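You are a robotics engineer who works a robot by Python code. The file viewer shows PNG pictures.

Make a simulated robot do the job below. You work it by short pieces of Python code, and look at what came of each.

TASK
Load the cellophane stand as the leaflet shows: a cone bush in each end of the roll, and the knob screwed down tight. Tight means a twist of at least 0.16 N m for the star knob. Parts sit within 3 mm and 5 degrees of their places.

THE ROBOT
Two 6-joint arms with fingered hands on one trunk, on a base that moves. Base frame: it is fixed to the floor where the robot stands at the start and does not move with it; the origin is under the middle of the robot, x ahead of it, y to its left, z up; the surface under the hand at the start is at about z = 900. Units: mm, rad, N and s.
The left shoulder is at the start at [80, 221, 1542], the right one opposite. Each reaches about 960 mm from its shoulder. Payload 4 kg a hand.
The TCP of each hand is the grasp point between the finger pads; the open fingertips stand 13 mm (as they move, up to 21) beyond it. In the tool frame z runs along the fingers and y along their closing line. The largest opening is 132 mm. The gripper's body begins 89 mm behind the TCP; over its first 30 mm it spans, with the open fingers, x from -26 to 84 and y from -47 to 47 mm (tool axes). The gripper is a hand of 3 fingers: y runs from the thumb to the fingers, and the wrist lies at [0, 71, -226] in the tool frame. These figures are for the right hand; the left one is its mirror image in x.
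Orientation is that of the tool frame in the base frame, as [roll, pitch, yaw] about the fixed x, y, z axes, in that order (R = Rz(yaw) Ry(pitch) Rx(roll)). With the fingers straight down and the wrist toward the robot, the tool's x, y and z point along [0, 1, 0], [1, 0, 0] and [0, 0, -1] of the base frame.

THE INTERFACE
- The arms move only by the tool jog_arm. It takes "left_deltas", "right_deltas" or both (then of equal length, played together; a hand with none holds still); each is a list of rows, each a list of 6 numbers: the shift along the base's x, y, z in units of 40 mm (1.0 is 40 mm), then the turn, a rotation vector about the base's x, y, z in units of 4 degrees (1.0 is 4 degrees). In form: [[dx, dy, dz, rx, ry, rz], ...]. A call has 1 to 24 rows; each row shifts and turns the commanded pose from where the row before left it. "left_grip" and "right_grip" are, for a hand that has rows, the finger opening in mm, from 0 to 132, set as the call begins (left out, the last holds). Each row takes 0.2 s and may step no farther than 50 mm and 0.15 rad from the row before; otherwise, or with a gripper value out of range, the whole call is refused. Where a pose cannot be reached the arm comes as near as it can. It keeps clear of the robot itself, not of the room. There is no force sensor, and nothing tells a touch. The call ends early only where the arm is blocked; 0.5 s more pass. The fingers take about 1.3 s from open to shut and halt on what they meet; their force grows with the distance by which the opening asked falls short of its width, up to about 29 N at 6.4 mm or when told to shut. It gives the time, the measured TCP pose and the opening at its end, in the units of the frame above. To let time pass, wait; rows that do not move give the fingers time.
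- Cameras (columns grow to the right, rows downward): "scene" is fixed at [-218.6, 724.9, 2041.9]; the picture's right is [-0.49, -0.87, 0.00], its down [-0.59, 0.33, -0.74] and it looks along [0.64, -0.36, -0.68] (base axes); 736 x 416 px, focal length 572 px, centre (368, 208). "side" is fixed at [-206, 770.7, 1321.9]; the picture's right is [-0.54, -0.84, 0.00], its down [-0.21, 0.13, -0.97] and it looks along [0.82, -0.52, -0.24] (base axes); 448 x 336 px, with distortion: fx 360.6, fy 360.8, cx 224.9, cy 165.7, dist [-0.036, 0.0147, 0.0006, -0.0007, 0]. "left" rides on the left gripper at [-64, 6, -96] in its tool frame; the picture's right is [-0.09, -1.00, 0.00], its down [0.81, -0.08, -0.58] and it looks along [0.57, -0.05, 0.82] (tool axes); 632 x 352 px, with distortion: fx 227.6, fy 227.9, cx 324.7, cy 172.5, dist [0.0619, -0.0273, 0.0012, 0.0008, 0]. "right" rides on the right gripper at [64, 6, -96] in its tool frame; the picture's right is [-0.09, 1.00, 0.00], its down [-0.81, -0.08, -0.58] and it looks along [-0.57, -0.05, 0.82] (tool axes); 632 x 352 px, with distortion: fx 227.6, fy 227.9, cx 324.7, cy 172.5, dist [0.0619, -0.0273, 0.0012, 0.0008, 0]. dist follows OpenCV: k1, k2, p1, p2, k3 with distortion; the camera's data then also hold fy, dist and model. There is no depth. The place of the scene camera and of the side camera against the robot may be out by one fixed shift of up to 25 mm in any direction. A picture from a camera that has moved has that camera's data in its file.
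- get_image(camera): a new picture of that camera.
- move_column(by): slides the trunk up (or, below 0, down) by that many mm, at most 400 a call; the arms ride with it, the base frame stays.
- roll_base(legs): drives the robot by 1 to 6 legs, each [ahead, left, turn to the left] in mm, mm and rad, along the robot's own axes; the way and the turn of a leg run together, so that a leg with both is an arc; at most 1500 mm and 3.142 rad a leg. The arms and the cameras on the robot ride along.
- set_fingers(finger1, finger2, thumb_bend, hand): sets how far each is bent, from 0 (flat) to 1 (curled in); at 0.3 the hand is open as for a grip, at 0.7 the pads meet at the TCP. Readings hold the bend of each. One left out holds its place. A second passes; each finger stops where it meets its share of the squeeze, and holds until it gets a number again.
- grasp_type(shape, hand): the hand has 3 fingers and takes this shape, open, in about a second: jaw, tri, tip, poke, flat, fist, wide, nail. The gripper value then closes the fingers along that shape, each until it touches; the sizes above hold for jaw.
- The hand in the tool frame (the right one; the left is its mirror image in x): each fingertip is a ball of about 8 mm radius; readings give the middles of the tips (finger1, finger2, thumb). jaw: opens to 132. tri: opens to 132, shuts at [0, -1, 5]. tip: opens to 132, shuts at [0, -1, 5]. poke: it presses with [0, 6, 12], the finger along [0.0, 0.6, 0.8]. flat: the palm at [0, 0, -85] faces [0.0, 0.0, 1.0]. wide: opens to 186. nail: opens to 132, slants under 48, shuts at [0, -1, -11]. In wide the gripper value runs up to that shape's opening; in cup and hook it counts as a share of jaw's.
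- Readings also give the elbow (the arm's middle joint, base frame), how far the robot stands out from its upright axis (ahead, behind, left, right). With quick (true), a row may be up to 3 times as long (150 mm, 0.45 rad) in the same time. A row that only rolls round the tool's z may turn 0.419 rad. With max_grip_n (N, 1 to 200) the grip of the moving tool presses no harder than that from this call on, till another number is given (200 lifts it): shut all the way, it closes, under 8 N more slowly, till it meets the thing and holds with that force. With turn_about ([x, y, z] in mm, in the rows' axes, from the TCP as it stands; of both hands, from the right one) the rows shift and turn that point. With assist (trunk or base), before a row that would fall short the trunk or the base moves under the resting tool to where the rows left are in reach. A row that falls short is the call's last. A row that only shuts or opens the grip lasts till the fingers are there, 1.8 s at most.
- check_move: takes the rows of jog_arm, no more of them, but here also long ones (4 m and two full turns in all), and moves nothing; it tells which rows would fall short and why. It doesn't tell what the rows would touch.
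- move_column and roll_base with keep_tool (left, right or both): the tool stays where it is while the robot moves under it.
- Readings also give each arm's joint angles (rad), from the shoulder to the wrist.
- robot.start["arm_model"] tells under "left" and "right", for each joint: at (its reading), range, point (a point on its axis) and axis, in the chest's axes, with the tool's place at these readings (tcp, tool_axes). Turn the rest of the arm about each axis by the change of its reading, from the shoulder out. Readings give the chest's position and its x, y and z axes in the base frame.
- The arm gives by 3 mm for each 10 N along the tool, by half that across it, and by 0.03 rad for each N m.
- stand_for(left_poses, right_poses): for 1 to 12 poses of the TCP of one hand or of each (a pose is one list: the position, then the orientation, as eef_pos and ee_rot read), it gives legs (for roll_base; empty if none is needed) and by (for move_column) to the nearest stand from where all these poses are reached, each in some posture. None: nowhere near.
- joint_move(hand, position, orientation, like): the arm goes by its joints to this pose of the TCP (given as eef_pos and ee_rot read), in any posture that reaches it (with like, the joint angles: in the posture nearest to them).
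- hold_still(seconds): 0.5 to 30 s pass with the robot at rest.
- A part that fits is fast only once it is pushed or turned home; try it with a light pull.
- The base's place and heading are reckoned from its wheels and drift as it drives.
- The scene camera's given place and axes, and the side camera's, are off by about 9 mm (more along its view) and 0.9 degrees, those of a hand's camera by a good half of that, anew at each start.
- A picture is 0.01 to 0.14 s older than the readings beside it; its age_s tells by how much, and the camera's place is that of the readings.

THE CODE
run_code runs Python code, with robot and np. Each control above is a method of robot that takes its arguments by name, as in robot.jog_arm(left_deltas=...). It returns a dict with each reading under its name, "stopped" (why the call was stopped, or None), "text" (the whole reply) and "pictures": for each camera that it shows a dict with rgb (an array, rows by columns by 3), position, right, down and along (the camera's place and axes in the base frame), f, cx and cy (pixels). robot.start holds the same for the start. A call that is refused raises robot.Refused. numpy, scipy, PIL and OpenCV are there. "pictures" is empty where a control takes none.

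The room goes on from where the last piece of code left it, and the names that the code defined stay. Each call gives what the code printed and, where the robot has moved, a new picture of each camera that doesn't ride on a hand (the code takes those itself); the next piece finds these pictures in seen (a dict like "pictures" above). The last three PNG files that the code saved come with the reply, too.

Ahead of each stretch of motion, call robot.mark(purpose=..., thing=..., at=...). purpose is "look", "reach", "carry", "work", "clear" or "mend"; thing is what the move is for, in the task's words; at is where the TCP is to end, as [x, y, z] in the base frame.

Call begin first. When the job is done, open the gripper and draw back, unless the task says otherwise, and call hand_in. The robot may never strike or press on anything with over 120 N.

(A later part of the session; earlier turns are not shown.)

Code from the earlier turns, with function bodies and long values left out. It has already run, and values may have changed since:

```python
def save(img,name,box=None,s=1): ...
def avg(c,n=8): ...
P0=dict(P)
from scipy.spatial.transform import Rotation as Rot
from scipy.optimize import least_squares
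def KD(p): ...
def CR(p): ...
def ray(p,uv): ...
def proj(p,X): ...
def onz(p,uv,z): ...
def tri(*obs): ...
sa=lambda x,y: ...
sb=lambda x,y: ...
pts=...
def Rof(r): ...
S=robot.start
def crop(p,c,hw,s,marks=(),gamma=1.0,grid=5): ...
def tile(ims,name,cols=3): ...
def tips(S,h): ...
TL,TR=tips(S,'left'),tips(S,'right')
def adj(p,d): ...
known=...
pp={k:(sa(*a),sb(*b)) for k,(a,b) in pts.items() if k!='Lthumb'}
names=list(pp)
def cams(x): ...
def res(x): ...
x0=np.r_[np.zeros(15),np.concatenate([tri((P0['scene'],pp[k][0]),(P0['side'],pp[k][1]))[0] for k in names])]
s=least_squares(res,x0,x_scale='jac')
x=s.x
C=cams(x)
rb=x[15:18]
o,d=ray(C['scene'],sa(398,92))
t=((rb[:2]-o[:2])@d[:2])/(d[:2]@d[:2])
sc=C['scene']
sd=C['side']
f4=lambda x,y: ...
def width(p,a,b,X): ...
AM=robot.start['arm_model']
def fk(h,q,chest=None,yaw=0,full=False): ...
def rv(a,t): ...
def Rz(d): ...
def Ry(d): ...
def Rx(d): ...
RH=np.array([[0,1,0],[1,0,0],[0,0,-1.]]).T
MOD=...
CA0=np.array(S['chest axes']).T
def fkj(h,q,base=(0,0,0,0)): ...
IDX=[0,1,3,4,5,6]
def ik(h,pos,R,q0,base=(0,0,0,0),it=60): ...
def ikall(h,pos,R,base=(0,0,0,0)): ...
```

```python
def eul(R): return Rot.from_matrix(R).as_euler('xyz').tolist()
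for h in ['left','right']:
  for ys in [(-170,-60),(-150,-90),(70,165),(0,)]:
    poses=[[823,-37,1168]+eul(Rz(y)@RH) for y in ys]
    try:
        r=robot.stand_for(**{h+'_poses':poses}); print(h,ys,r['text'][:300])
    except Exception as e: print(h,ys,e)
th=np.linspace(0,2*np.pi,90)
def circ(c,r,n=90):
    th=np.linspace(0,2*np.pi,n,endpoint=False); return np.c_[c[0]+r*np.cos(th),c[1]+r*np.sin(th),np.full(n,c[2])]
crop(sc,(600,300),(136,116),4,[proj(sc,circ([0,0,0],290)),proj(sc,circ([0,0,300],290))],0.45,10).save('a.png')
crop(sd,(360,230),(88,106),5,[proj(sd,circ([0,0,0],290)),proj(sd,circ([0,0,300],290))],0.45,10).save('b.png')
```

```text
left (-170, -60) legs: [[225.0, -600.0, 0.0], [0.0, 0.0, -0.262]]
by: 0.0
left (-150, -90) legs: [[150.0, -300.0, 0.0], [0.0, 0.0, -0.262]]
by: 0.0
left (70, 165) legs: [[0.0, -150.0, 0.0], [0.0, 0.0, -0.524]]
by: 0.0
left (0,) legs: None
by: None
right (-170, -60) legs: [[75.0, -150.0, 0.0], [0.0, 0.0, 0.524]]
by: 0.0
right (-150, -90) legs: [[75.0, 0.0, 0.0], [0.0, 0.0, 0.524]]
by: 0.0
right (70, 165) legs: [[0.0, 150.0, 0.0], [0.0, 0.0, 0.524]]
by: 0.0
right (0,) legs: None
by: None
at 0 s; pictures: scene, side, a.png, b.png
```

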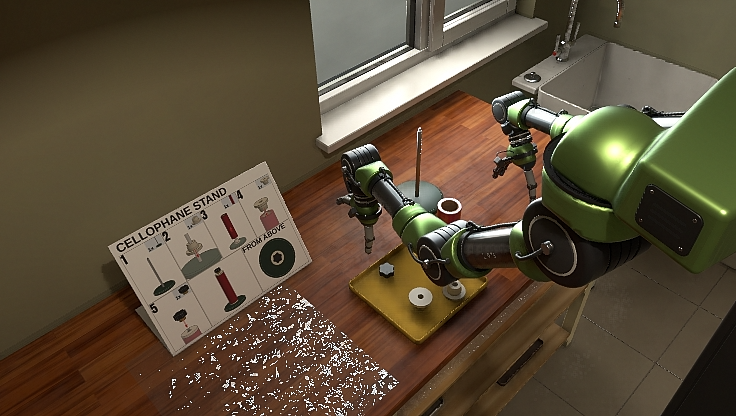

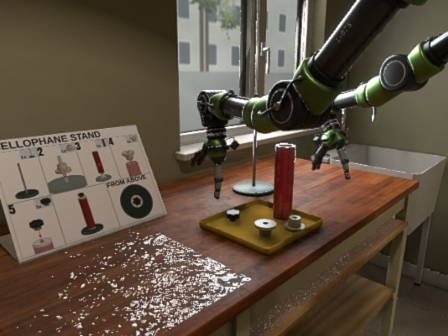

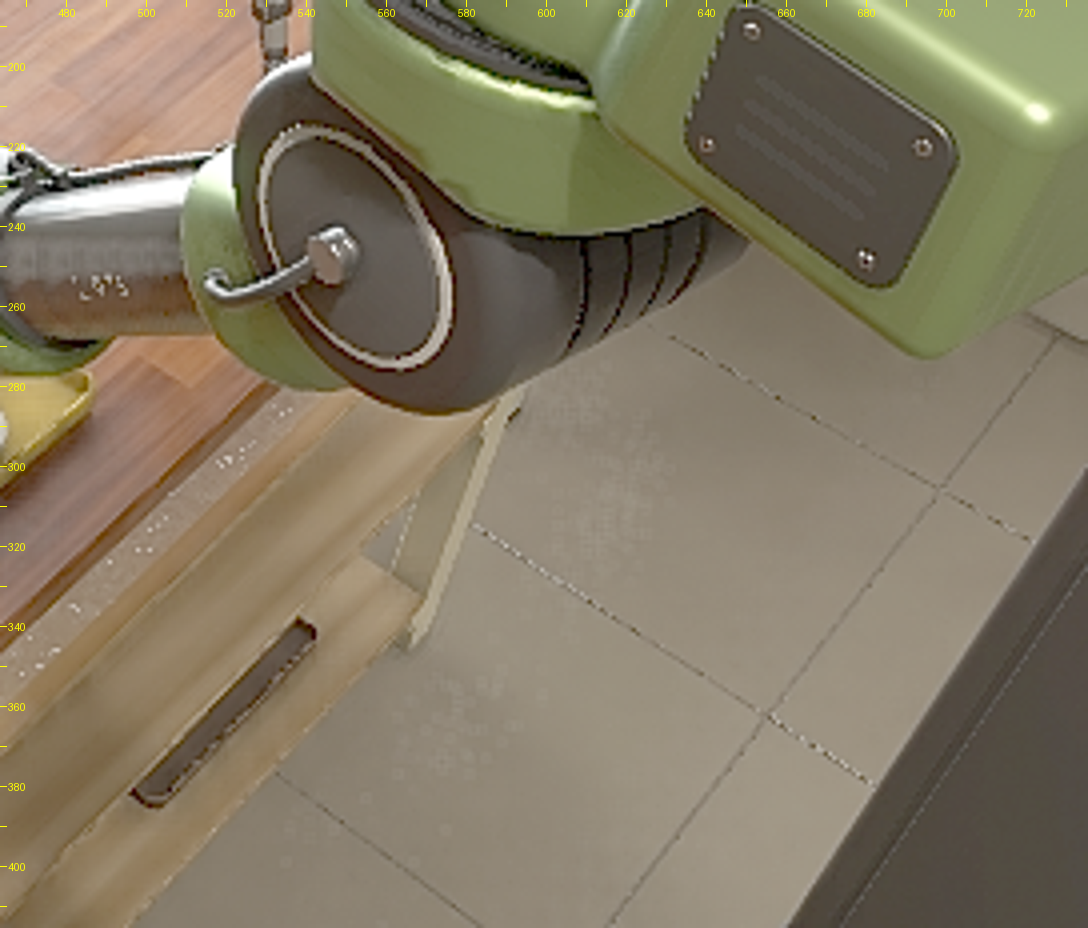

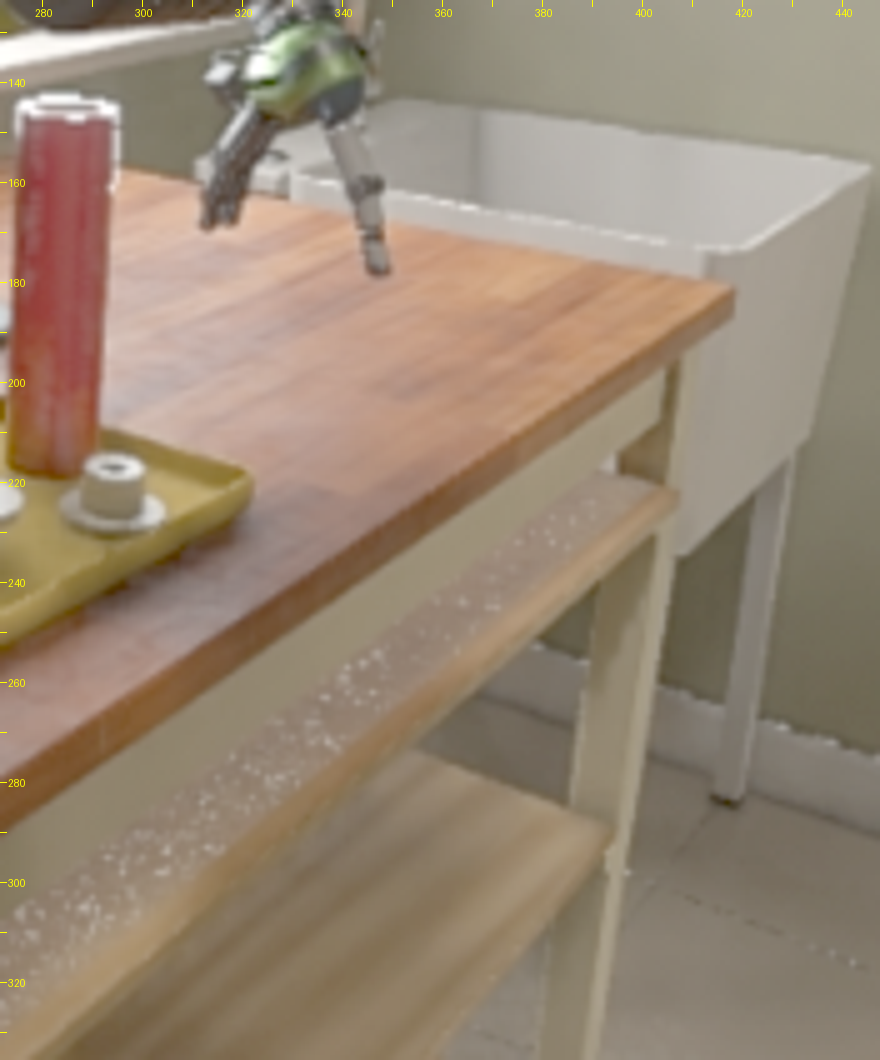

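```python
def yawrange(h,pos,y0,base,tilt=0,step=5):
    Rf=lambda y: Rz(y)@RH@Rx(tilt)
    out=[]
    for q0 in ikall(h,pos,Rf(y0),base):
        ends=[]
        for sg in (-1,1):
            q=q0;y=y0
            while abs(y-y0)<360:
                q1,ok=ik(h,np.array(pos,float),Rf(y+sg*step),q,base,25)
                if not ok or np.abs(q1-q).max()>.6: break
                q=q1;y+=sg*step
            ends.append(y)
        out.append((ends,np.round(q0[IDX],2).tolist()))
    return out
K=[823,-37,1170]
for h,b in [('left',(100,-200,-25)),('left',(100,-170,-10)),('left',(60,-50,-25)),('right',(70,-50,30)),('right',(55,0,15))]:
    print(h,b,'edge',round(384-.9726*b[0]-.2326*b[1]),'dist',np.linalg.norm(fkj(h,[0]*7,(*b,0))[2][1][:2]-K[:2]).round())
    for dz in (40,-60):
        for y0 in (-130,130):
            print('  ',dz,y0,yawrange(h,K,y0,(*b,dz)))
```

```text
left (100, -200, -25) edge 333 dist 554.0
   40 -130 [([-170, -90], [0.33, 0.45, 1.65, -0.57, -1.64, -2.33]), ([-155, -90], [0.33, 0.45, 1.65, 2.58, 1.64, 0.81])]
   40 130 [([90, 170], [0.54, 0.44, 1.65, 0.56, -1.64, 2.34]), ([90, 155], [0.54, 0.44, 1.65, -2.58, 1.64, -0.8])]
   -60 -130 [([-170, -110], [0.33, 0.58, 1.75, -0.59, -1.84, -2.47]), ([-155, -110], [0.33, 0.58, 1.75, 2.55, 1.84, 0.67])]
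   -60 130 [([110, 165], [0.54, 0.58, 1.75, 0.59, -1.84, 2.47]), ([110, 155], [0.54, 0.58, 1.75, -2.56, 1.84, -0.67])]
left (100, -170, -10) edge 326 dist 606.0
   40 -130 [([-175, -85], [-0.04, 0.6, 1.39, -0.61, -1.61, -2.2]), ([-160, -85], [-0.04, 0.6, 1.39, 2.53, 1.61, 0.95])]
   40 130 [([75, 165], [0.15, 0.56, 1.46, 0.5, -1.52, 2.4]), ([75, 150], [0.15, 0.56, 1.46, -2.64, 1.52, -0.74])]
   -60 -130 [([-175, -105], [-0.04, 0.71, 1.5, -0.63, -1.8, -2.33]), ([-160, -105], [-0.04, 0.71, 1.5, 2.52, 1.8, 0.82])]
   -60 130 [([90, 160], [0.15, 0.68, 1.56, 0.51, -1.71, 2.51]), ([90, 150], [0.15, 0.68, 1.56, -2.63, 1.71, -0.63])]
left (60, -50, -25) edge 337 dist 612.0
   40 -130 [([-185, -90], [0.08, 0.64, 1.32, -0.65, -1.66, -2.07]), ([-170, -90], [0.08, 0.64, 1.32, 2.49, 1.66, 1.07])]
   40 130 [([65, 155], [0.26, 0.56, 1.46, 0.43, -1.46, 2.52]), ([65, 140], [0.26, 0.56, 1.46, -2.71, 1.46, -0.62])]
   -60 -130 [([-180, -110], [0.08, 0.75, 1.43, -0.68, -1.84, -2.21]), ([-170, -110], [0.08, 0.75, 1.43, 2.46, 1.84, 0.93])]
   -60 130 [([80, 155], [0.26, 0.68, 1.56, 0.43, -1.66, 2.61]), ([80, 140], [0.26, 0.68, 1.56, -2.71, 1.66, -0.53])]
right (70, -50, 30) edge 328 dist 592.0
   40 -130 [([-155, -65], [0.32, 0.5, 1.55, 0.41, -1.48, 2.56]), ([-140, -65], [0.32, 0.5, 1.55, -2.73, 1.48, -0.59])]
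   40 130 [([100, 185], [0.13, 0.59, 1.41, -0.67, -1.71, -2.07]), ([100, 170], [0.13, 0.59, 1.41, 2.47, 1.71, 1.07])]
   -60 -130 [([-150, -85], [0.32, 0.63, 1.66, 0.41, -1.69, 2.65]), ([-140, -85], [0.32, 0.63, 1.66, -2.73, 1.69, -0.49])]
   -60 130 [([115, 185], [0.13, 0.7, 1.52, -0.7, -1.89, -2.22]), ([115, 170], [0.13, 0.7, 1.52, 2.44, 1.89, 0.92])]
right (55, 0, 15) edge 331 dist 648.0
   40 -130 [([-155, -35], [0.09, 0.66, 1.28, 0.44, -1.39, 2.48]), ([-140, -35], [0.09, 0.66, 1.28, -2.71, 1.39, -0.66])]
   40 130 [([65, 185], [-0.08, 0.75, 1.13, -0.65, -1.59, -2.03]), ([65, 170], [-0.08, 0.74, 1.13, 2.49, 1.59, 1.11])]
   -60 -130 [([-155, -75], [0.09, 0.77, 1.4, 0.43, -1.59, 2.58]), ([-140, -75], [0.09, 0.77, 1.4, -2.71, 1.59, -0.57])]
   -60 130 [([100, 180], [-0.08, 0.84, 1.25, -0.66, -1.76, -2.17]), ([100, 170], [-0.08, 0.84, 1.25, 2.48, 1.76, 0.97])]
at 0 s; pictures: none, as the robot has not moved
```

```python
for d in (630,650,665,680,700):
    b=(823-d-84,-37+221,0,43)
    for tilt in (0,-5,-10):
        print(d,tilt,[yawrange('right',K,y0,b,tilt)[:1] for y0 in (-110,110)])
```

```text
630 0 [[([-170, -70], [0.11, 0.71, 1.19, 0.68, -1.67, 1.96])], [([70, 170], [-0.11, 0.71, 1.19, -0.68, -1.67, -1.96])]]
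630 -5 [[([-170, -70], [0.08, 0.73, 1.17, 0.59, -1.69, 1.97])], [([70, 170], [-0.08, 0.73, 1.17, -0.59, -1.69, -1.97])]]
630 -10 [[([-170, -70], [0.05, 0.75, 1.14, 0.5, -1.7, 1.99])], [([70, 170], [-0.05, 0.75, 1.14, -0.5, -1.7, -1.99])]]
650 0 [[([-170, -55], [0.11, 0.77, 1.07, 0.67, -1.63, 1.93])], [([55, 170], [-0.11, 0.77, 1.07, -0.67, -1.63, -1.93])]]
650 -5 [[([-170, -55], [0.08, 0.79, 1.04, 0.59, -1.64, 1.95])], [([55, 170], [-0.08, 0.79, 1.04, -0.59, -1.64, -1.95])]]
650 -10 [[([-170, -60], [0.04, 0.82, 1.01, 0.5, -1.65, 1.96])], [([60, 170], [-0.04, 0.82, 1.01, -0.5, -1.65, -1.96])]]
665 0 [[([-170, -70], [0.1, 0.83, 0.96, 0.67, -1.59, 1.9])], [([70, 170], [-0.1, 0.83, 0.96, -0.67, -1.59, -1.9])]]
665 -5 [[([-170, -55], [0.07, 0.85, 0.94, 0.58, -1.6, 1.92])], [([55, 170], [-0.07, 0.85, 0.94, -0.58, -1.6, -1.92])]]
665 -10 [[([-170, -40], [0.04, 0.88, 0.9, 0.5, -1.6, 1.94])], [([40, 170], [-0.04, 0.88, 0.9, -0.5, -1.6, -1.94])]]
680 0 [[([-170, -80], [0.1, 0.89, 0.85, 0.67, -1.54, 1.87])], [([80, 170], [-0.1, 0.89, 0.85, -0.67, -1.54, -1.87])]]
680 -5 [[([-170, -75], [0.07, 0.92, 0.81, 0.58, -1.55, 1.89])], [([75, 170], [-0.07, 0.92, 0.81, -0.58, -1.55, -1.89])]]
680 -10 [[([-170, -55], [0.04, 0.94, 0.77, 0.5, -1.54, 1.91])], [([55, 170], [-0.04, 0.94, 0.77, -0.5, -1.54, -1.91])]]
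700 0 [[([-170, -100], [0.1, 0.99, 0.65, 0.68, -1.46, 1.81])], [([100, 170], [-0.1, 0.99, 0.65, -0.68, -1.46, -1.81])]]
700 -5 [[([-170, -95], [0.07, 1.03, 0.6, 0.59, -1.46, 1.83])], [([95, 170], [-0.07, 1.03, 0.6, -0.59, -1.45, -1.83])]]
700 -10 [[([-170, -95], [0.04, 1.07, 0.52, 0.5, -1.43, 1.85])], [([95, 170], [-0.04, 1.07, 0.52, -0.5, -1.43, -1.85])]]
at 0 s; pictures: none, as the robot has not moved
```

```python
B=(62,-5,13.4,43)
def ori(yaw,tilt=0): return Rz(yaw)@RH@Ry(-tilt)
keys=[('preA',[433,49,1021],ori(120,32)),('A',[483,78,928],ori(120,32)),('Aup',[483,78,1200],ori(120,32)),('Arod',[823,-37,1200],ori(125,32)),('Adown',[823,-37,942],ori(125,32)),
('roll',[565,52,1105],ori(160)),('rollup',[565,52,1390],ori(160)),('rollrod',[823,-37,1390],ori(160)),('rollrod150',[823,-37,1390],ori(150)),('rolldown',[823,-37,1125],ori(160)),
('B',[495,173,940],ori(160)),('Bup',[495,173,1210],ori(160)),('Brod',[823,-37,1210],ori(160)),('K',[620,193,930],ori(160)),('K180',[620,193,930],ori(180)),('Krod',[823,-37,1210],ori(180))]
for n,p,R in keys:
    q,ok=ik('right',np.array(p,float),R,[0,.6,0,1.2,-.6,-1.5,-2.2],B,100)
    ps=fkj('right',q,B)[2]
    print(n,ok,q[IDX],'elbow',ps[2].round(),'wrist',ps[4].round())
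```

```text
preA True [-0.96 -0.3   1.98 -0.87 -1.72 -0.81] elbow [ 168. -270. 1214.] wrist [ 294.   51. 1212.]
A True [-0.85 -0.14  1.57 -0.87 -1.47 -0.69] elbow [ 187. -214. 1206.] wrist [ 344.   80. 1119.]
Aup True [-0.85 -0.03  2.28 -0.98 -1.99 -1.35] elbow [ 207. -177. 1207.] wrist [ 344.   80. 1391.]
Arod True [-0.07  0.44  1.63 -0.52 -1.37 -1.76] elbow [ 381. -142. 1260.] wrist [ 685.  -48. 1391.]
Adown True [-0.07  0.43  0.88 -0.8  -0.75 -1.23] elbow [ 378. -143. 1258.] wrist [ 684.  -48. 1133.]
roll True [-0.5   0.13  1.89 -0.61 -1.64 -2.22] elbow [ 259. -142. 1216.] wrist [ 499.   76. 1331.]
rollup False [-0.51  0.66  2.14 -0.82 -2.01 -2.76] elbow [ 387.  -23. 1311.] wrist [ 496.   78. 1622.]
rollrod True [-0.09  0.95  1.42 -0.42 -1.77 -2.69] elbow [ 505.  -96. 1396.] wrist [ 757.  -13. 1616.]
rollrod150 True [-0.1   0.97  1.38 -0.53 -1.81 -2.55] elbow [ 507.  -91. 1402.] wrist [ 762.   -2. 1616.]
rolldown True [-0.09  0.63  1.2  -0.43 -1.27 -2.46] elbow [ 433. -120. 1302.] wrist [ 757.  -13. 1351.]
B True [-0.81  0.23  1.28 -0.7  -1.4  -1.67] elbow [ 257.  -95. 1226.] wrist [ 429.  197. 1166.]
Bup True [-0.81  0.37  1.89 -0.76 -1.98 -2.17] elbow [ 282.  -51. 1248.] wrist [ 429.  197. 1436.]
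Brod True [-0.09  0.69  1.34 -0.41 -1.46 -2.55] elbow [ 450. -115. 1318.] wrist [ 757.  -13. 1436.]
K True [-0.63  0.56  0.74 -0.73 -1.13 -1.67] elbow [ 346.  -25. 1285.] wrist [ 554.  217. 1156.]
K180 True [-0.6   0.47  0.89 -0.63 -0.95 -2.04] elbow [ 331.  -49. 1265.] wrist [ 549.  193. 1156.]
Krod True [-0.05  0.66  1.39 -0.18 -1.38 -2.89] elbow [ 445. -127. 1310.] wrist [ 752.  -37. 1436.]
at 0 s; pictures: none, as the robot has not moved
```

```python
from scipy.spatial.transform import Slerp
from scipy.interpolate import PchipInterpolator
ST={'r':robot.start}
def pose(r=None,h='right'):
    r=r or ST['r']; return np.array(r[h+'_eef_pos'],float),Rof(r[h+'_ee_rot'])
CMD={}
def rows_for(p0,R0,wps,vmax=40,wmax=7.5,ease=True,nmin=1,smooth=0):
    Ps=[np.array(p0,float)]+[np.array(w[0],float) for w in wps]; Rs=[R0]+[w[1] for w in wps]
    L=[max(np.linalg.norm(Ps[i+1]-Ps[i])/vmax,np.degrees(Rot.from_matrix(Rs[i+1]@Rs[i].T).magnitude())/wmax,1e-3) for i in range(len(wps))]
    T=np.r_[0,np.cumsum(L)]
    n=max(nmin,int(np.ceil(T[-1]+(1.5 if ease and T[-1]>1.5 else 0))))
    w=np.ones(n)
    if ease and n>=4: w[0]=.55;w[-1]=.35;w[-2]=.75
    t=np.r_[0,np.cumsum(w)]/w.sum()*T[-1]; t[-1]=T[-1]
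    if smooth: pp_=PchipInterpolator(T,np.array(Ps))(t)
    else: pp_=np.array([np.interp(t,T,np.array(Ps)[:,k]) for k in range(3)]).T
    rr=Slerp(T,Rot.from_matrix(np.array(Rs)))(t)
    rows=[np.r_[(pp_[i+1]-pp_[i])/40,np.degrees((rr[i+1]*rr[i].inv()).as_rotvec())/4].tolist() for i in range(n)]
    return rows,pp_,rr
def report(r,h='right'):
    p,R=pose(r,h)
    s=''
    if h in CMD: s=f"err {p-CMD[h][0]} rot {np.degrees(Rot.from_matrix(R@CMD[h][1].T).as_rotvec())}"
    print('t',r['time_s'],'stopped',r['stopped'],'pos',p,s,'w',r[h+'_gripper_width'],'q',r[h+'_joint angles'],'chest',r['chest position'])
def go(wps,grip=None,h='right',check=False,force=None,pad=0,**kw):
    p0,R0=CMD.get(h) or pose(h=h)
    rows,pp_,rr=rows_for(p0,R0,wps,**kw); rows+= [[0]*6]*pad
    if check:
        print(len(rows),'rows',robot.check_move(**{h+'_deltas':rows})['text']); return
    a={h+'_deltas':rows}
    if grip is not None: a[h+'_grip']=grip
    if force is not None: a['max_grip_n']=force
    r=robot.jog_arm(**a); ST['r']=r; CMD[h]=(np.array(wps[-1][0],float),wps[-1][1]); report(r,h)
    if r['stopped'] or 'short' in r['text']: print(r['text'])
    return r
robot.mark(purpose='reach',thing='lower cone bush',at=[433,49,1021])
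r=robot.move_column(by=43); ST['r']=r; print(r['text'])
pre=Rz(-13.4)@(np.array([433,49,1021])-[62,-5,0]); print(pre)
go([([520,-190,1045],ori(45,12)),(pre,ori(106.6,32))],check=True,smooth=1)
```

```text
time_s: 1.4
left_eef_pos: [728.9, 221.8, 1052.7]
left_ee_rot: [2.644, 0.0, 1.573]
left_gripper_width: 131.6
left_shape: jaw
left_bend: [0.3, 0.3, 0.3]
left_fingertips: [[-11.9, 74.3, 5.1], [11.9, 73.8, 4.7], [-1.1, -75.3, 4.8]]
left_joint angles: [0.0, 0.641, 0.0, 0.99, 0.0, -1.826, 0.0]
left_elbow: [333.1, 218.6, 1309.9]
right_eef_pos: [649.0, -252.5, 1028.4]
right_ee_rot: [-3.138, 0.001, 1.572]
right_gripper_width: 131.7
right_shape: jaw
right_bend: [0.3, 0.3, 0.3]
right_fingertips: [[12.1, 73.6, 4.3], [-11.6, 74.7, 5.0], [-0.2, -74.6, 4.4]]
right_joint angles: [0.049, 0.88, 0.0, 0.45, -0.035, -2.026, -0.052]
right_elbow: [391.5, -238.8, 1375.2]
trunk travel left (down, up): [-838.0, 2.0]
robot x, y, heading: [-1.5, 0.4, 0.0]
stands out: [808.0, 290.0, 292.0, 296.0]
chest position: [6.2, -0.7, 1584.6]
chest axes: [[1.0, 0.0, -0.0042], [0.0, 1.0, 0.0001], [0.0042, -0.0001, 1.0]]
[ 373.41  -33.45 1021.  ]
17 rows right hand would fall short: row 1, 2, 3, 4, 5, 6, 7, 8, 9, 10, 11, 12, 13, 14, 15, 16, 17 (row 1: joint 5 at its end (1 is at the shoulder); short by 12.0 mm and 0.052 rad; another posture of the arm reaches the last pose; with assist the robot looks for a place from which the rows are in reach)
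right fingertips at the last pose, as now bent (base frame): [[342.0, 36.0, 1013.0], [361.0, 42.0, 1025.0], [393.0, -104.0, 1019.0]]
at 1 s; pictures: scene, side
```

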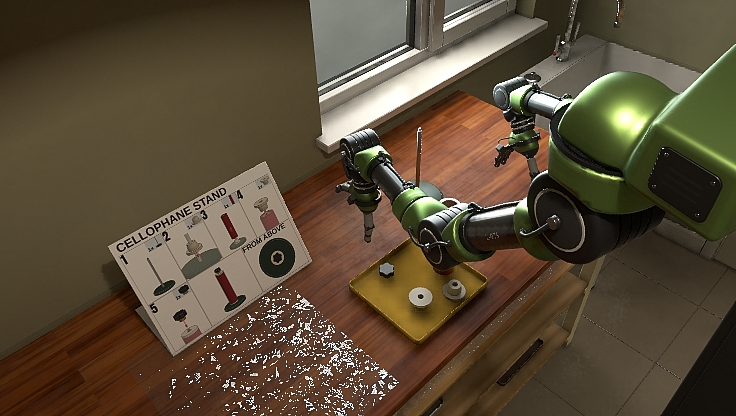

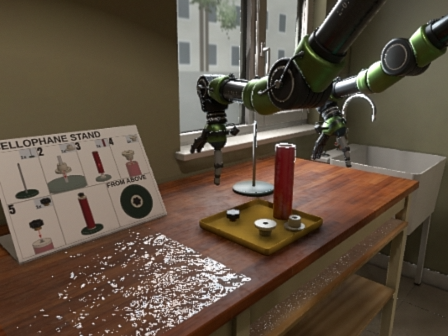

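```python
LOG=[]
def snap(tag,cams=('right','scene','side'),n=4):
    d={'tag':tag,'r':ST['r']}
    for c in cams: d[c]=avg(c,n)
    LOG.append(d); return d
d=snap('col',('scene','side','left'))
def jpath(p1,R1,base,qseed=None,n=8,h='right'):
    p0,R0=CMD.get(h) or pose(h=h)
    q0,ok0=ik(h,p0,R0,ST['r'][h+'_joint angles'],base,100)
    q1,ok=ik(h,np.array(p1,float),R1,q0 if qseed is None else qseed,base,100); print(ok0,ok,q0,q1)
    W=[fkj(h,q0+(q1-q0)*s,base) for s in np.linspace(0,1,n+1)]
    e0=p0-W[0][0]; E0=Rot.from_matrix(R0@W[0][1].T).as_rotvec()
    return [(w[0]+e0*(1-s),Rot.from_rotvec(E0*(1-s)).as_matrix()@w[1]) for w,s in zip(W[1:-1],np.linspace(0,1,n+1)[1:-1])]+[(np.array(p1,float),R1)],W
wp,W=jpath(pre,ori(106.6,32),(0,0,0,43),[-.9,-.3,0,2,-.8,-1.7,-.8])
for w in W: print(w[0].round(),'wrist',w[2][4].round(),'z',w[1][:,2])
go(wp,check=True)
```

```text
False True [ 0.05  0.89  0.    0.42 -0.04 -2.01 -0.05] [-0.96 -0.3   0.    1.98 -0.87 -1.72 -0.81]
[ 651. -253. 1028.] wrist [ 721. -252. 1254.] z [ 0.01 -0.   -1.  ]
[ 641. -198.  994.] wrist [ 691. -174. 1224.] z [ 0.08 -0.03 -1.  ]
[ 619. -147.  969.] wrist [ 645. -105. 1200.] z [ 0.16 -0.05 -0.99]
[ 587. -104.  952.] wrist [ 586.  -49. 1182.] z [ 0.24 -0.04 -0.97]
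[548. -69. 946.] wrist [ 519.   -8. 1172.] z [ 0.31 -0.02 -0.95]
[504. -45. 949.] wrist [ 446.   17. 1170.] z [ 0.37  0.01 -0.93]
[458. -31. 963.] wrist [ 373.   26. 1175.] z [ 0.42  0.05 -0.9 ]
[414. -28. 987.] wrist [ 302.   20. 1190.] z [ 0.47  0.1  -0.88]
[ 373.  -33. 1021.] wrist [ 239.    0. 1212.] z [ 0.51  0.15 -0.85]
17 rows every row is in reach
right fingertips at the last pose, as now bent (base frame): [[341.0, 36.0, 1012.0], [361.0, 42.0, 1025.0], [393.0, -104.0, 1019.0]]
at 1 s; pictures: scene, side
```

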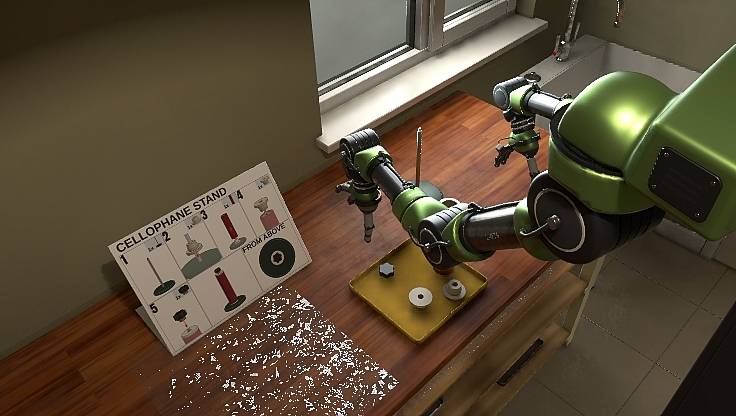

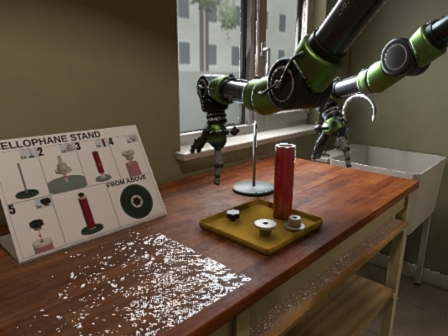

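```python
def handspheres(w=132):
    y=w/2+8; Sx=[]
    for x,sg in [(12,1),(-12,1),(0,-1)]:
        for t in np.linspace(0,1,6):
            Sx.append([x,sg*(y*(1-t)+35*t+12*np.sin(np.pi*t)),6-100*t,9+3*t])
    Sx+=[[0,20,-113,28],[0,-20,-113,28],[0,0,-140,45],[0,26,-172,45],[0,71,-226,62],[70,6,-103,17]]
    return np.array(Sx,float)
OBS={'roll':([565,52],29,901,1124),'rod':([823,-37],6,901,1165),'stand':([823,-37],79,901,918),'A':([483,78],30,901,937),'B':([495,173],30,901,937),'knob':([620,193],21,901,931),'table':([700,0],2000,800,901)}
def dcyl(X,o):
    c,r,z0,z1=o; dr=np.linalg.norm(X[:,:2]-c,axis=1)-r; dz=np.maximum(X[:,2]-z1,z0-X[:,2])
    return np.where((dr<0)&(dz<0),np.maximum(dr,dz),np.hypot(np.maximum(dr,0),np.maximum(dz,0)))
def clear(wps,base,w=132,h='right',start=None,q=None,**kw):
    p0,R0=start or CMD.get(h) or pose(h=h); kw.update(vmax=20,wmax=4)
    rows,pp_,rr=rows_for(p0,R0,wps,**kw); q=np.array(ST['r'][h+'_joint angles'] if q is None else q); H=handspheres(w); best={}; bad=[]
    if h=='left': H[:,0]*=-1
    for i,(p,R) in enumerate(zip(pp_,rr.as_matrix())):
        q,ok=ik(h,p,R,q,base,30); ps=fkj(h,q,base)[2]
        if not ok: bad.append(i)
        X=np.vstack([H[:,:3]@R.T+p]+[ps[3]+(ps[4]-ps[3])*t for t in np.linspace(0,1,6)]+[ps[2]]); rad=np.r_[H[:,3],[52]*6,75]
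        for k,o in OBS.items(): best[k]=min(best.get(k,1e9),round(float((dcyl(X,o)-rad).min())))
    print('clearance',best,'unreached',bad,'of',len(pp_),'q end',q)
wp=[([625,-232,1008],Rz(8)@RH@Rx(-9)),([540,-190,992],Rz(35)@RH@Rx(-12)@Ry(-12)),([440,-125,1000],ori(75,27)),(pre,ori(106.6,32))]
clear(wp,(0,0,0,43),100,smooth=1); go(wp,check=True,smooth=1)
```

```text
clearance {'roll': 110, 'rod': 186, 'stand': 163, 'A': 108, 'B': 175, 'knob': 279, 'table': 64} unreached [0, 1, 2, 3, 4, 5, 6, 7, 8, 9, 10, 11, 12, 13, 14] of 32 q end [-0.96 -0.3   0.    1.98 -0.87 -1.72 -0.81]
17 rows right hand would fall short: row 1, 2, 3, 4, 5, 6, 7, 8, 9, 10, 11, 12, 13, 14, 15, 16, 17 (row 1: joint 5 at its end (1 is at the shoulder); short by 10.0 mm and 0.052 rad; another posture of the arm reaches the last pose; with assist the robot looks for a place from which the rows are in reach)
right fingertips at the last pose, as now bent (base frame): [[341.0, 36.0, 1012.0], [361.0, 42.0, 1025.0], [393.0, -104.0, 1019.0]]
at 1 s; pictures: scene, side
```

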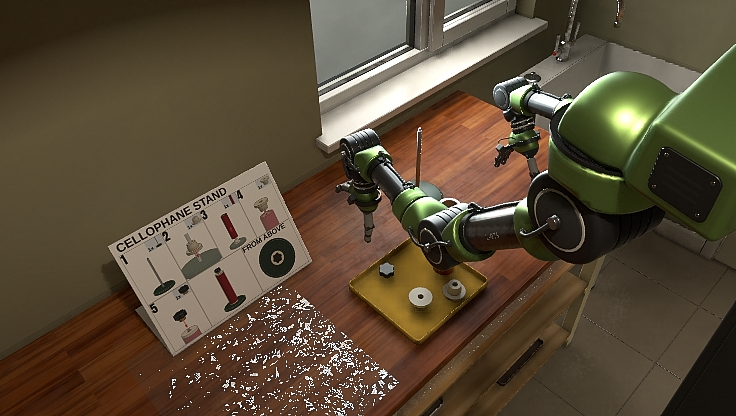

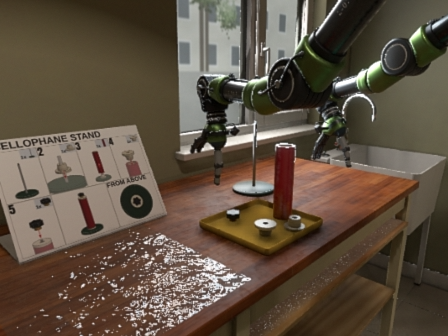

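```python
def jblend(p1,R1,base,qseed,shape,n=10,h='right'):
    p0,R0=CMD.get(h) or pose(h=h)
    q0=np.array(ST['r'][h+'_joint angles']); q1,ok=ik(h,np.array(p1,float),R1,qseed,base,100)
    ss=np.linspace(0,1,n+1); W=[fkj(h,q0+(q1-q0)*s**np.array(shape),base) for s in ss]
    e0=p0-W[0][0]; E0=Rot.from_matrix(R0@W[0][1].T).as_rotvec()
    return [(w[0]+e0*(1-s),Rot.from_rotvec(E0*(1-s)).as_matrix()@w[1]) for w,s in zip(W[1:-1],ss[1:-1])]+[(np.array(p1,float),R1)]
wp=jblend(pre,ori(106.6,32),(0,0,0,43),[-.9,-.3,0,2,-.8,-1.7,-.8],[1.8,1.1,1,.95,1,.6,1])
for w in wp: print(w[0].round())
clear(wp,(0,0,0,43),100); go(wp,check=True)
```

```text
[ 671. -257. 1018.]
[ 670. -246. 1005.]
[ 659. -225.  993.]
[ 638. -195.  983.]
[ 609. -161.  977.]
[ 572. -126.  975.]
[527. -93. 978.]
[478. -65. 986.]
[ 425.  -45. 1000.]
[ 373.  -33. 1021.]
clearance {'roll': 48, 'rod': 162, 'stand': 118, 'A': 62, 'B': 146, 'knob': 215, 'table': 46} unreached [0, 1] of 31 q end [-0.96 -0.3   0.    1.98 -0.87 -1.72 -0.81]
17 rows every row is in reach
right fingertips at the last pose, as now bent (base frame): [[342.0, 36.0, 1013.0], [361.0, 42.0, 1025.0], [393.0, -104.0, 1019.0]]
at 1 s; pictures: scene, side
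```

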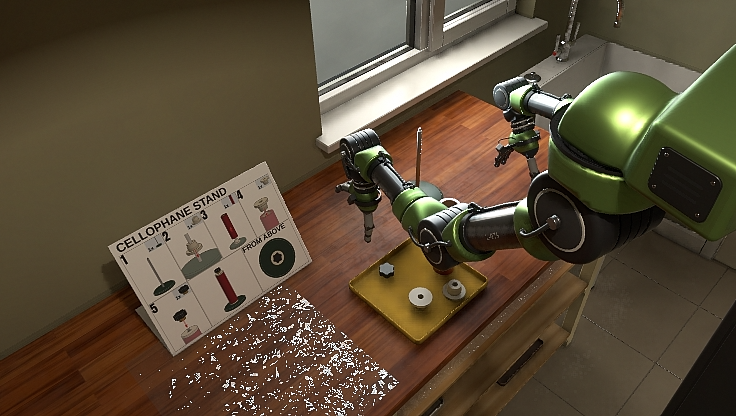

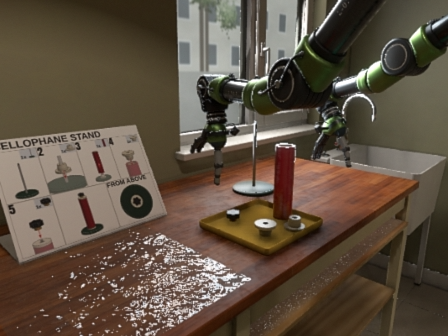

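```python
wp=jblend(pre,ori(106.6,32),(0,0,0,43),[-.9,-.3,0,2,-.8,-1.7,-.8],[2.2,1.1,1,.95,1,.6,1])
clear(wp,(0,0,0,43),100)
robot.mark(purpose='reach',thing='lower cone bush',at=pre.tolist())
r=go(wp,grip=72); print(r['text'])
d=snap('pre0'); save(d['right']['rgb'],'r.png',None,2)
```

```text
clearance {'roll': 65, 'rod': 178, 'stand': 135, 'A': 74, 'B': 156, 'knob': 231, 'table': 46} unreached [0, 1] of 31 q end [-0.96 -0.3   0.    1.98 -0.87 -1.72 -0.81]
t 5.6 stopped None pos [ 371.5  -36.7 1024.3] err [-1.91 -3.25  3.3 ] rot [0.24 0.16 0.16] w 71.7 q [-0.951, -0.305, 0.0, 1.99, -0.867, -1.714, -0.822] chest [3.1, 0.2, 1584.4]
time_s: 5.6
left_eef_pos: [727.9, 221.6, 1053.7]
left_ee_rot: [2.644, 0.0, 1.573]
left_gripper_width: 131.6
left_shape: jaw
left_bend: [0.3, 0.3, 0.3]
left_fingertips: [[-11.9, 74.3, 5.1], [11.9, 73.8, 4.7], [-1.1, -75.3, 4.8]]
left_joint angles: [0.0, 0.646, 0.0, 0.977, 0.0, -1.822, 0.0]
left_elbow: [337.3, 219.4, 1304.2]
right_eef_pos: [371.5, -36.7, 1024.3]
right_ee_rot: [3.136, 0.557, -2.852]
right_gripper_width: 71.7
right_shape: jaw
right_bend: [0.48, 0.48, 0.48]
right_fingertips: [[12.0, 43.7, 5.0], [-12.2, 43.5, 5.3], [0.4, -45.0, 3.8]]
right_joint angles: [-0.951, -0.305, 0.0, 1.99, -0.867, -1.714, -0.822]
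right_elbow: [36.3, -284.3, 1216.0]
right joints allow a turn about the tool's z of: [4.014, -1.745]
trunk travel left (down, up): [-838.0, 2.0]
robot x, y, heading: [-1.5, 0.4, 0.0]
stands out: [807.0, 290.0, 293.0, 356.0]
chest position: [3.1, 0.2, 1584.4]
chest axes: [[1.0, 0.0, -0.0023], [0.0, 1.0, -0.0002], [0.0023, 0.0002, 1.0]]
at 6 s; pictures: scene, side, r.png
```

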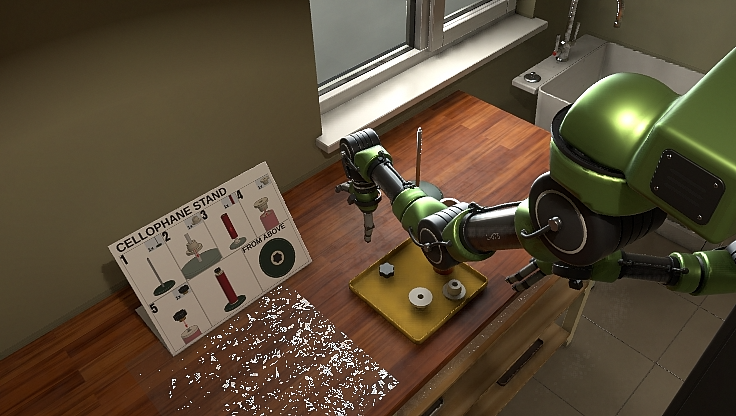

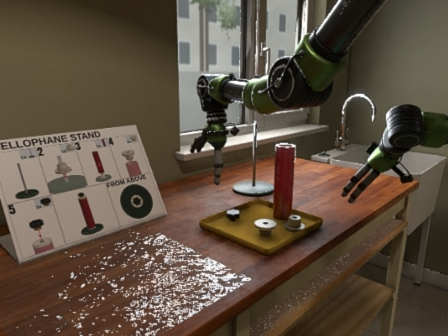

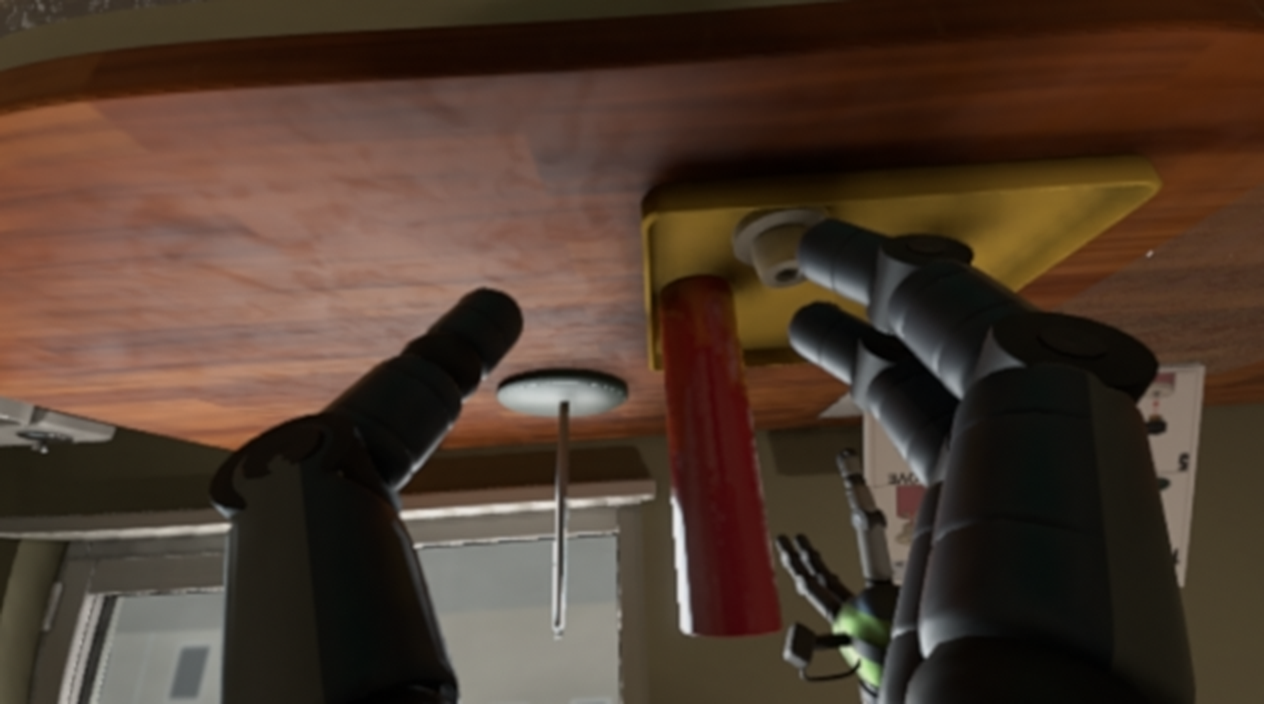

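```python
robot.mark(purpose='reach',thing='lower cone bush',at=[433,49,1021])
r=robot.roll_base(legs=[[62,-12,0.234]]); ST['r']=r; print(r['text']); CMD.pop('right')
d=snap('pre1',('right','scene','side','left')); save(d['right']['rgb'][::-1,::-1],'r.png',None,2)
```

```text
time_s: 7.7
left_eef_pos: [722.1, 377.1, 1055.0]
left_ee_rot: [2.644, -0.001, 1.803]
left_gripper_width: 131.6
left_shape: jaw
left_bend: [0.3, 0.3, 0.3]
left_fingertips: [[-11.9, 74.3, 5.1], [11.9, 73.8, 4.7], [-1.1, -75.3, 4.8]]
left_joint angles: [0.0, 0.646, 0.0, 0.979, 0.0, -1.822, 0.0]
left_elbow: [342.0, 285.1, 1307.1]
right_eef_pos: [434.0, 45.6, 1023.2]
right_ee_rot: [3.134, 0.56, -2.622]
right_gripper_width: 71.7
right_shape: jaw
right_bend: [0.48, 0.48, 0.48]
right_fingertips: [[12.0, 43.7, 5.0], [-12.2, 43.5, 5.3], [0.4, -45.0, 3.8]]
right_joint angles: [-0.953, -0.307, 0.0, 1.988, -0.867, -1.714, -0.819]
right_elbow: [165.5, -272.7, 1216.4]
trunk travel left (down, up): [-837.0, 3.0]
robot x, y, heading: [62.7, -6.8, 0.235]
stands out: [805.0, 290.0, 293.0, 357.0]
chest position: [66.1, -4.3, 1584.9]
chest axes: [[0.9736, 0.2282, -0.0011], [-0.2282, 0.9736, -0.0001], [0.001, 0.0003, 1.0]]
at 8 s; pictures: scene, side, r.png
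```

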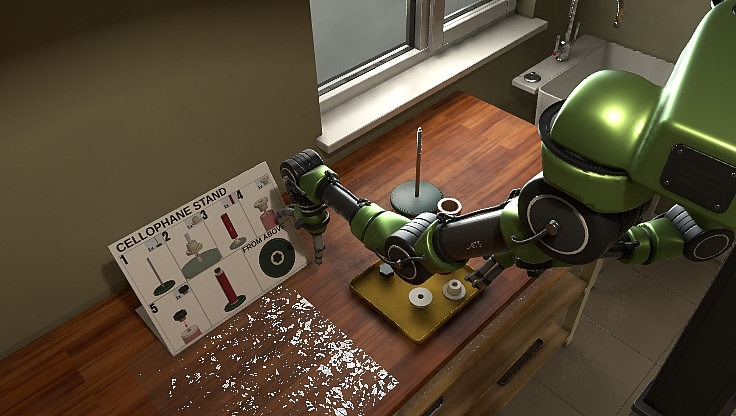

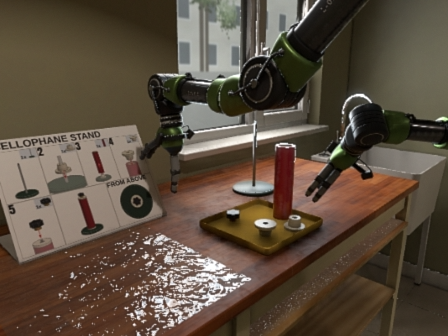

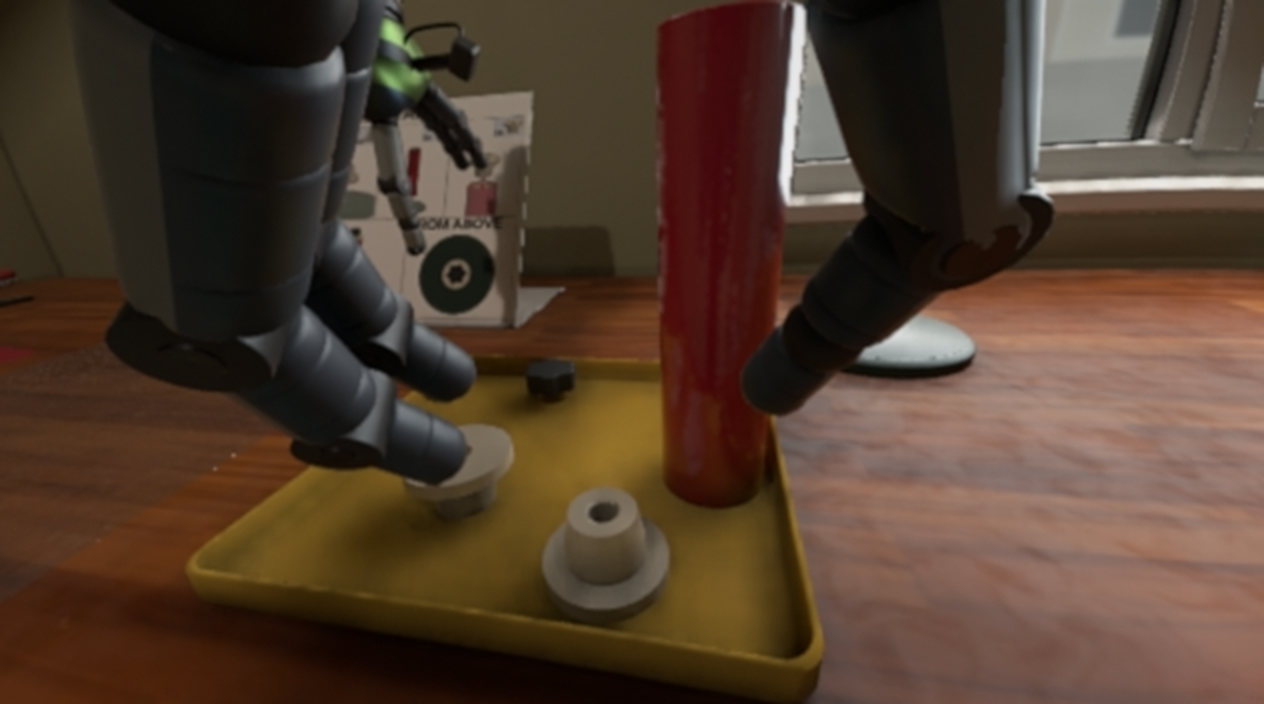

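```python
B=(63.5,-5,13.2,43)
def mount(d,h='right'):
    p,R=pose(d['r'],h); c=d[h]; return R.T@(c['position']-p),R.T@CR(c)
for d in LOG[1:]: print(mount(d))
D0={'r':robot.start,'right':P0['right']}; print(mount(D0))
def sph(p,X,r,n=40):
    o=np.array(p['position']); v=np.array(X)-o; L=np.linalg.norm(v); v/=L
    a=np.cross(v,[0.3,.5,.8]);a/=np.linalg.norm(a);b=np.cross(v,a); s=r/L; t=np.linspace(0,2*np.pi,n,endpoint=False)
    return proj(p,o+100*(v*np.sqrt(1-s*s)+s*(np.outer(np.cos(t),a)+np.outer(np.sin(t),b))))
ims=[]
for d in [D0,LOG[1],LOG[2]]:
    T=tips(d['r'],'right')
    for X in T:
        uv=proj(d['right'],X)[0]; print(uv)
        ims.append(crop(d['right'],uv,30,7,[sph(d['right'],X,8)],0.6))
tile(ims,'a.png',3)
```

```text
(array([ 60.81,   9.01, -95.9 ]), array([[-0.09, -0.82, -0.57],
       [ 1.  , -0.08, -0.05],
       [-0.  , -0.57,  0.82]]))
(array([ 62.92,   6.15, -96.77]), array([[-0.09, -0.82, -0.57],
       [ 1.  , -0.07, -0.05],
       [ 0.  , -0.57,  0.82]]))
(array([ 65.3 ,   6.53, -96.58]), array([[-0.09, -0.82, -0.57],
       [ 1.  , -0.08, -0.05],
       [-0.  , -0.57,  0.82]]))
[477.4  131.05]
[465.86 171.37]
[185.78 176.18]
[407.22 128.47]
[401.34 170.2 ]
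[231.66 164.9 ]
[412.31 131.69]
[405.93 172.51]
[238.93 167.14]
at 8 s; pictures: a.png
```

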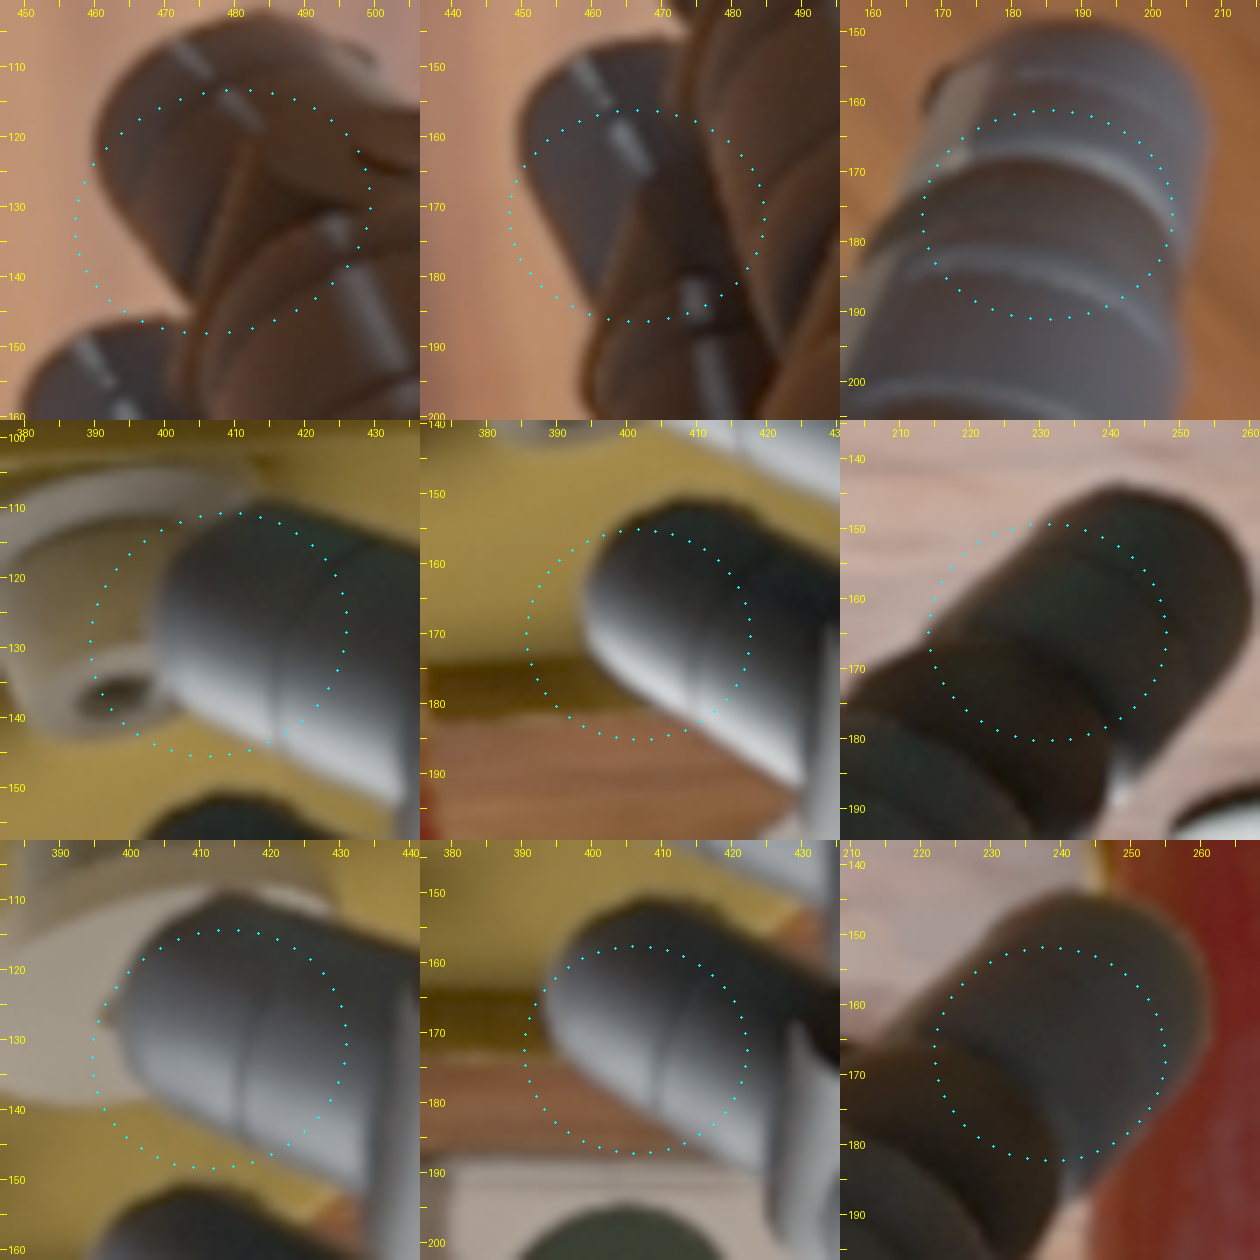

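```python
for i in range(3):
    r=robot.get_image(camera='right'); print({k:v for k,v in r.items() if k not in('pictures','text')}, r['pictures']['right']['position'],r['pictures']['right']['along'].tolist())
print(r['text'])
MR0=np.array([[-0.09,1,0],[-.81,-.08,-.58],[-.57,-.05,.82]]).T
for d,b in [(D0,(0,0,0,0)),(LOG[1],(0,0,0,43)),(LOG[2],B)]:
    p,R=pose(d['r']); print(d['right']['position']-R@[64,6,-96],p,fkj('right',d['r']['right_joint angles'],b)[0]); print(np.array2string(mount(d)[1],precision=4))
for d in [{'r':robot.start,'left':P0['left']},LOG[0],LOG[2]]:
    p,R=pose(d['r'],'left'); print(d['left']['position']-R@[-64,6,-96],p)
```

```text
{'stopped': None, 'taken': ''} [ 340.4   -1.7 1071.8] [0.8209, 0.4161, -0.3912]
{'stopped': None, 'taken': ''} [ 340.4   -1.7 1071.8] [0.8209, 0.4161, -0.3912]
{'stopped': None, 'taken': ''} [ 340.4   -1.7 1071.8] [0.8209, 0.4161, -0.3912]
taken
[ 648.93 -250.5   985.68] [ 648.4 -251.8  985.1] [ 648.49 -252.08  984.83]
[[-0.0939 -0.8163 -0.57  ]
 [ 0.9956 -0.0773 -0.0534]
 [-0.0005 -0.5725  0.8199]]
[ 373.28  -33.03 1025.92] [ 371.5  -36.7 1024.3] [ 374.69  -34.93 1023.48]
[[-0.0922 -0.815  -0.5721]
 [ 0.9957 -0.0757 -0.0527]
 [-0.0003 -0.5745  0.8184]]
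[ 434.37   45.98 1024.42] [ 434.    45.6 1023.2] [ 435.46   46.12 1022.2 ]
[[-0.0913 -0.8159 -0.571 ]
 [ 0.9958 -0.0745 -0.0526]
 [ 0.0004 -0.5734  0.8193]]
[ 727.39  222.68 1012.05] [ 728.9  220.8 1011.8]
[ 728.21  222.39 1053.58] [ 728.9  221.8 1052.7]
[ 721.81  378.   1055.04] [ 722.1  377.1 1055. ]
at 8 s; pictures: none, as the robot has not moved
```

```python
L0,L1=LOG[1],LOG[2]
ims=[crop(L1['right'],(330,90),(40,40),6,[],.7),crop(L1['right'],(356,165),(20,20),12,[],.6),crop(L1['right'],(403,214),(20,20),12,[],.6),
crop(L0['right'],(390,125),(30,30),8,[],.6),crop(L0['right'],(281,200),(40,40),6,[],.7),crop(L0['right'],(279,310),(20,20),12,[],.8)]
tile(ims,'a.png',3)
ims=[crop(L1['scene'],(418,132),(12,12),20,[],.8),crop(L1['scene'],(417,198),(30,30),8,[],.7),crop(L1['scene'],(454,288),(15,15),16,[],.7),
crop(L1['side'],(254,128),(12,12),20,[],.8),crop(L1['side'],(253,186),(24,24),10,[],.7),crop(L1['side'],(294,222),(15,15),16,[],.7)]
tile(ims,'b.png',3)
ims=[]
for c in ['scene','side']:
    for T in [tips(L0['r'],'right'),tips(L1['r'],'right'),tips(L1['r'],'left')[2:]]:
        uv=proj(C[c],T); ims.append(crop((L0 if len(ims)%3==0 else L1)[c],uv.mean(0),24,10,[uv],0.6)); print(c,uv)
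tile(ims,'c.png',3)
```

```text
scene [[517.69 286.77]
 [510.85 278.52]
 [535.06 261.41]]
scene [[476.44 284.82]
 [468.7  277.88]
 [487.06 256.56]]
scene [[318.25 260.9 ]]
side [[353.47 199.54]
 [346.16 193.11]
 [362.77 188.28]]
side [[316.61 199.16]
 [309.   193.2 ]
 [321.07 186.86]]
side [[173.39 189.61]]
at 8 s; pictures: a.png, b.png, c.png
```

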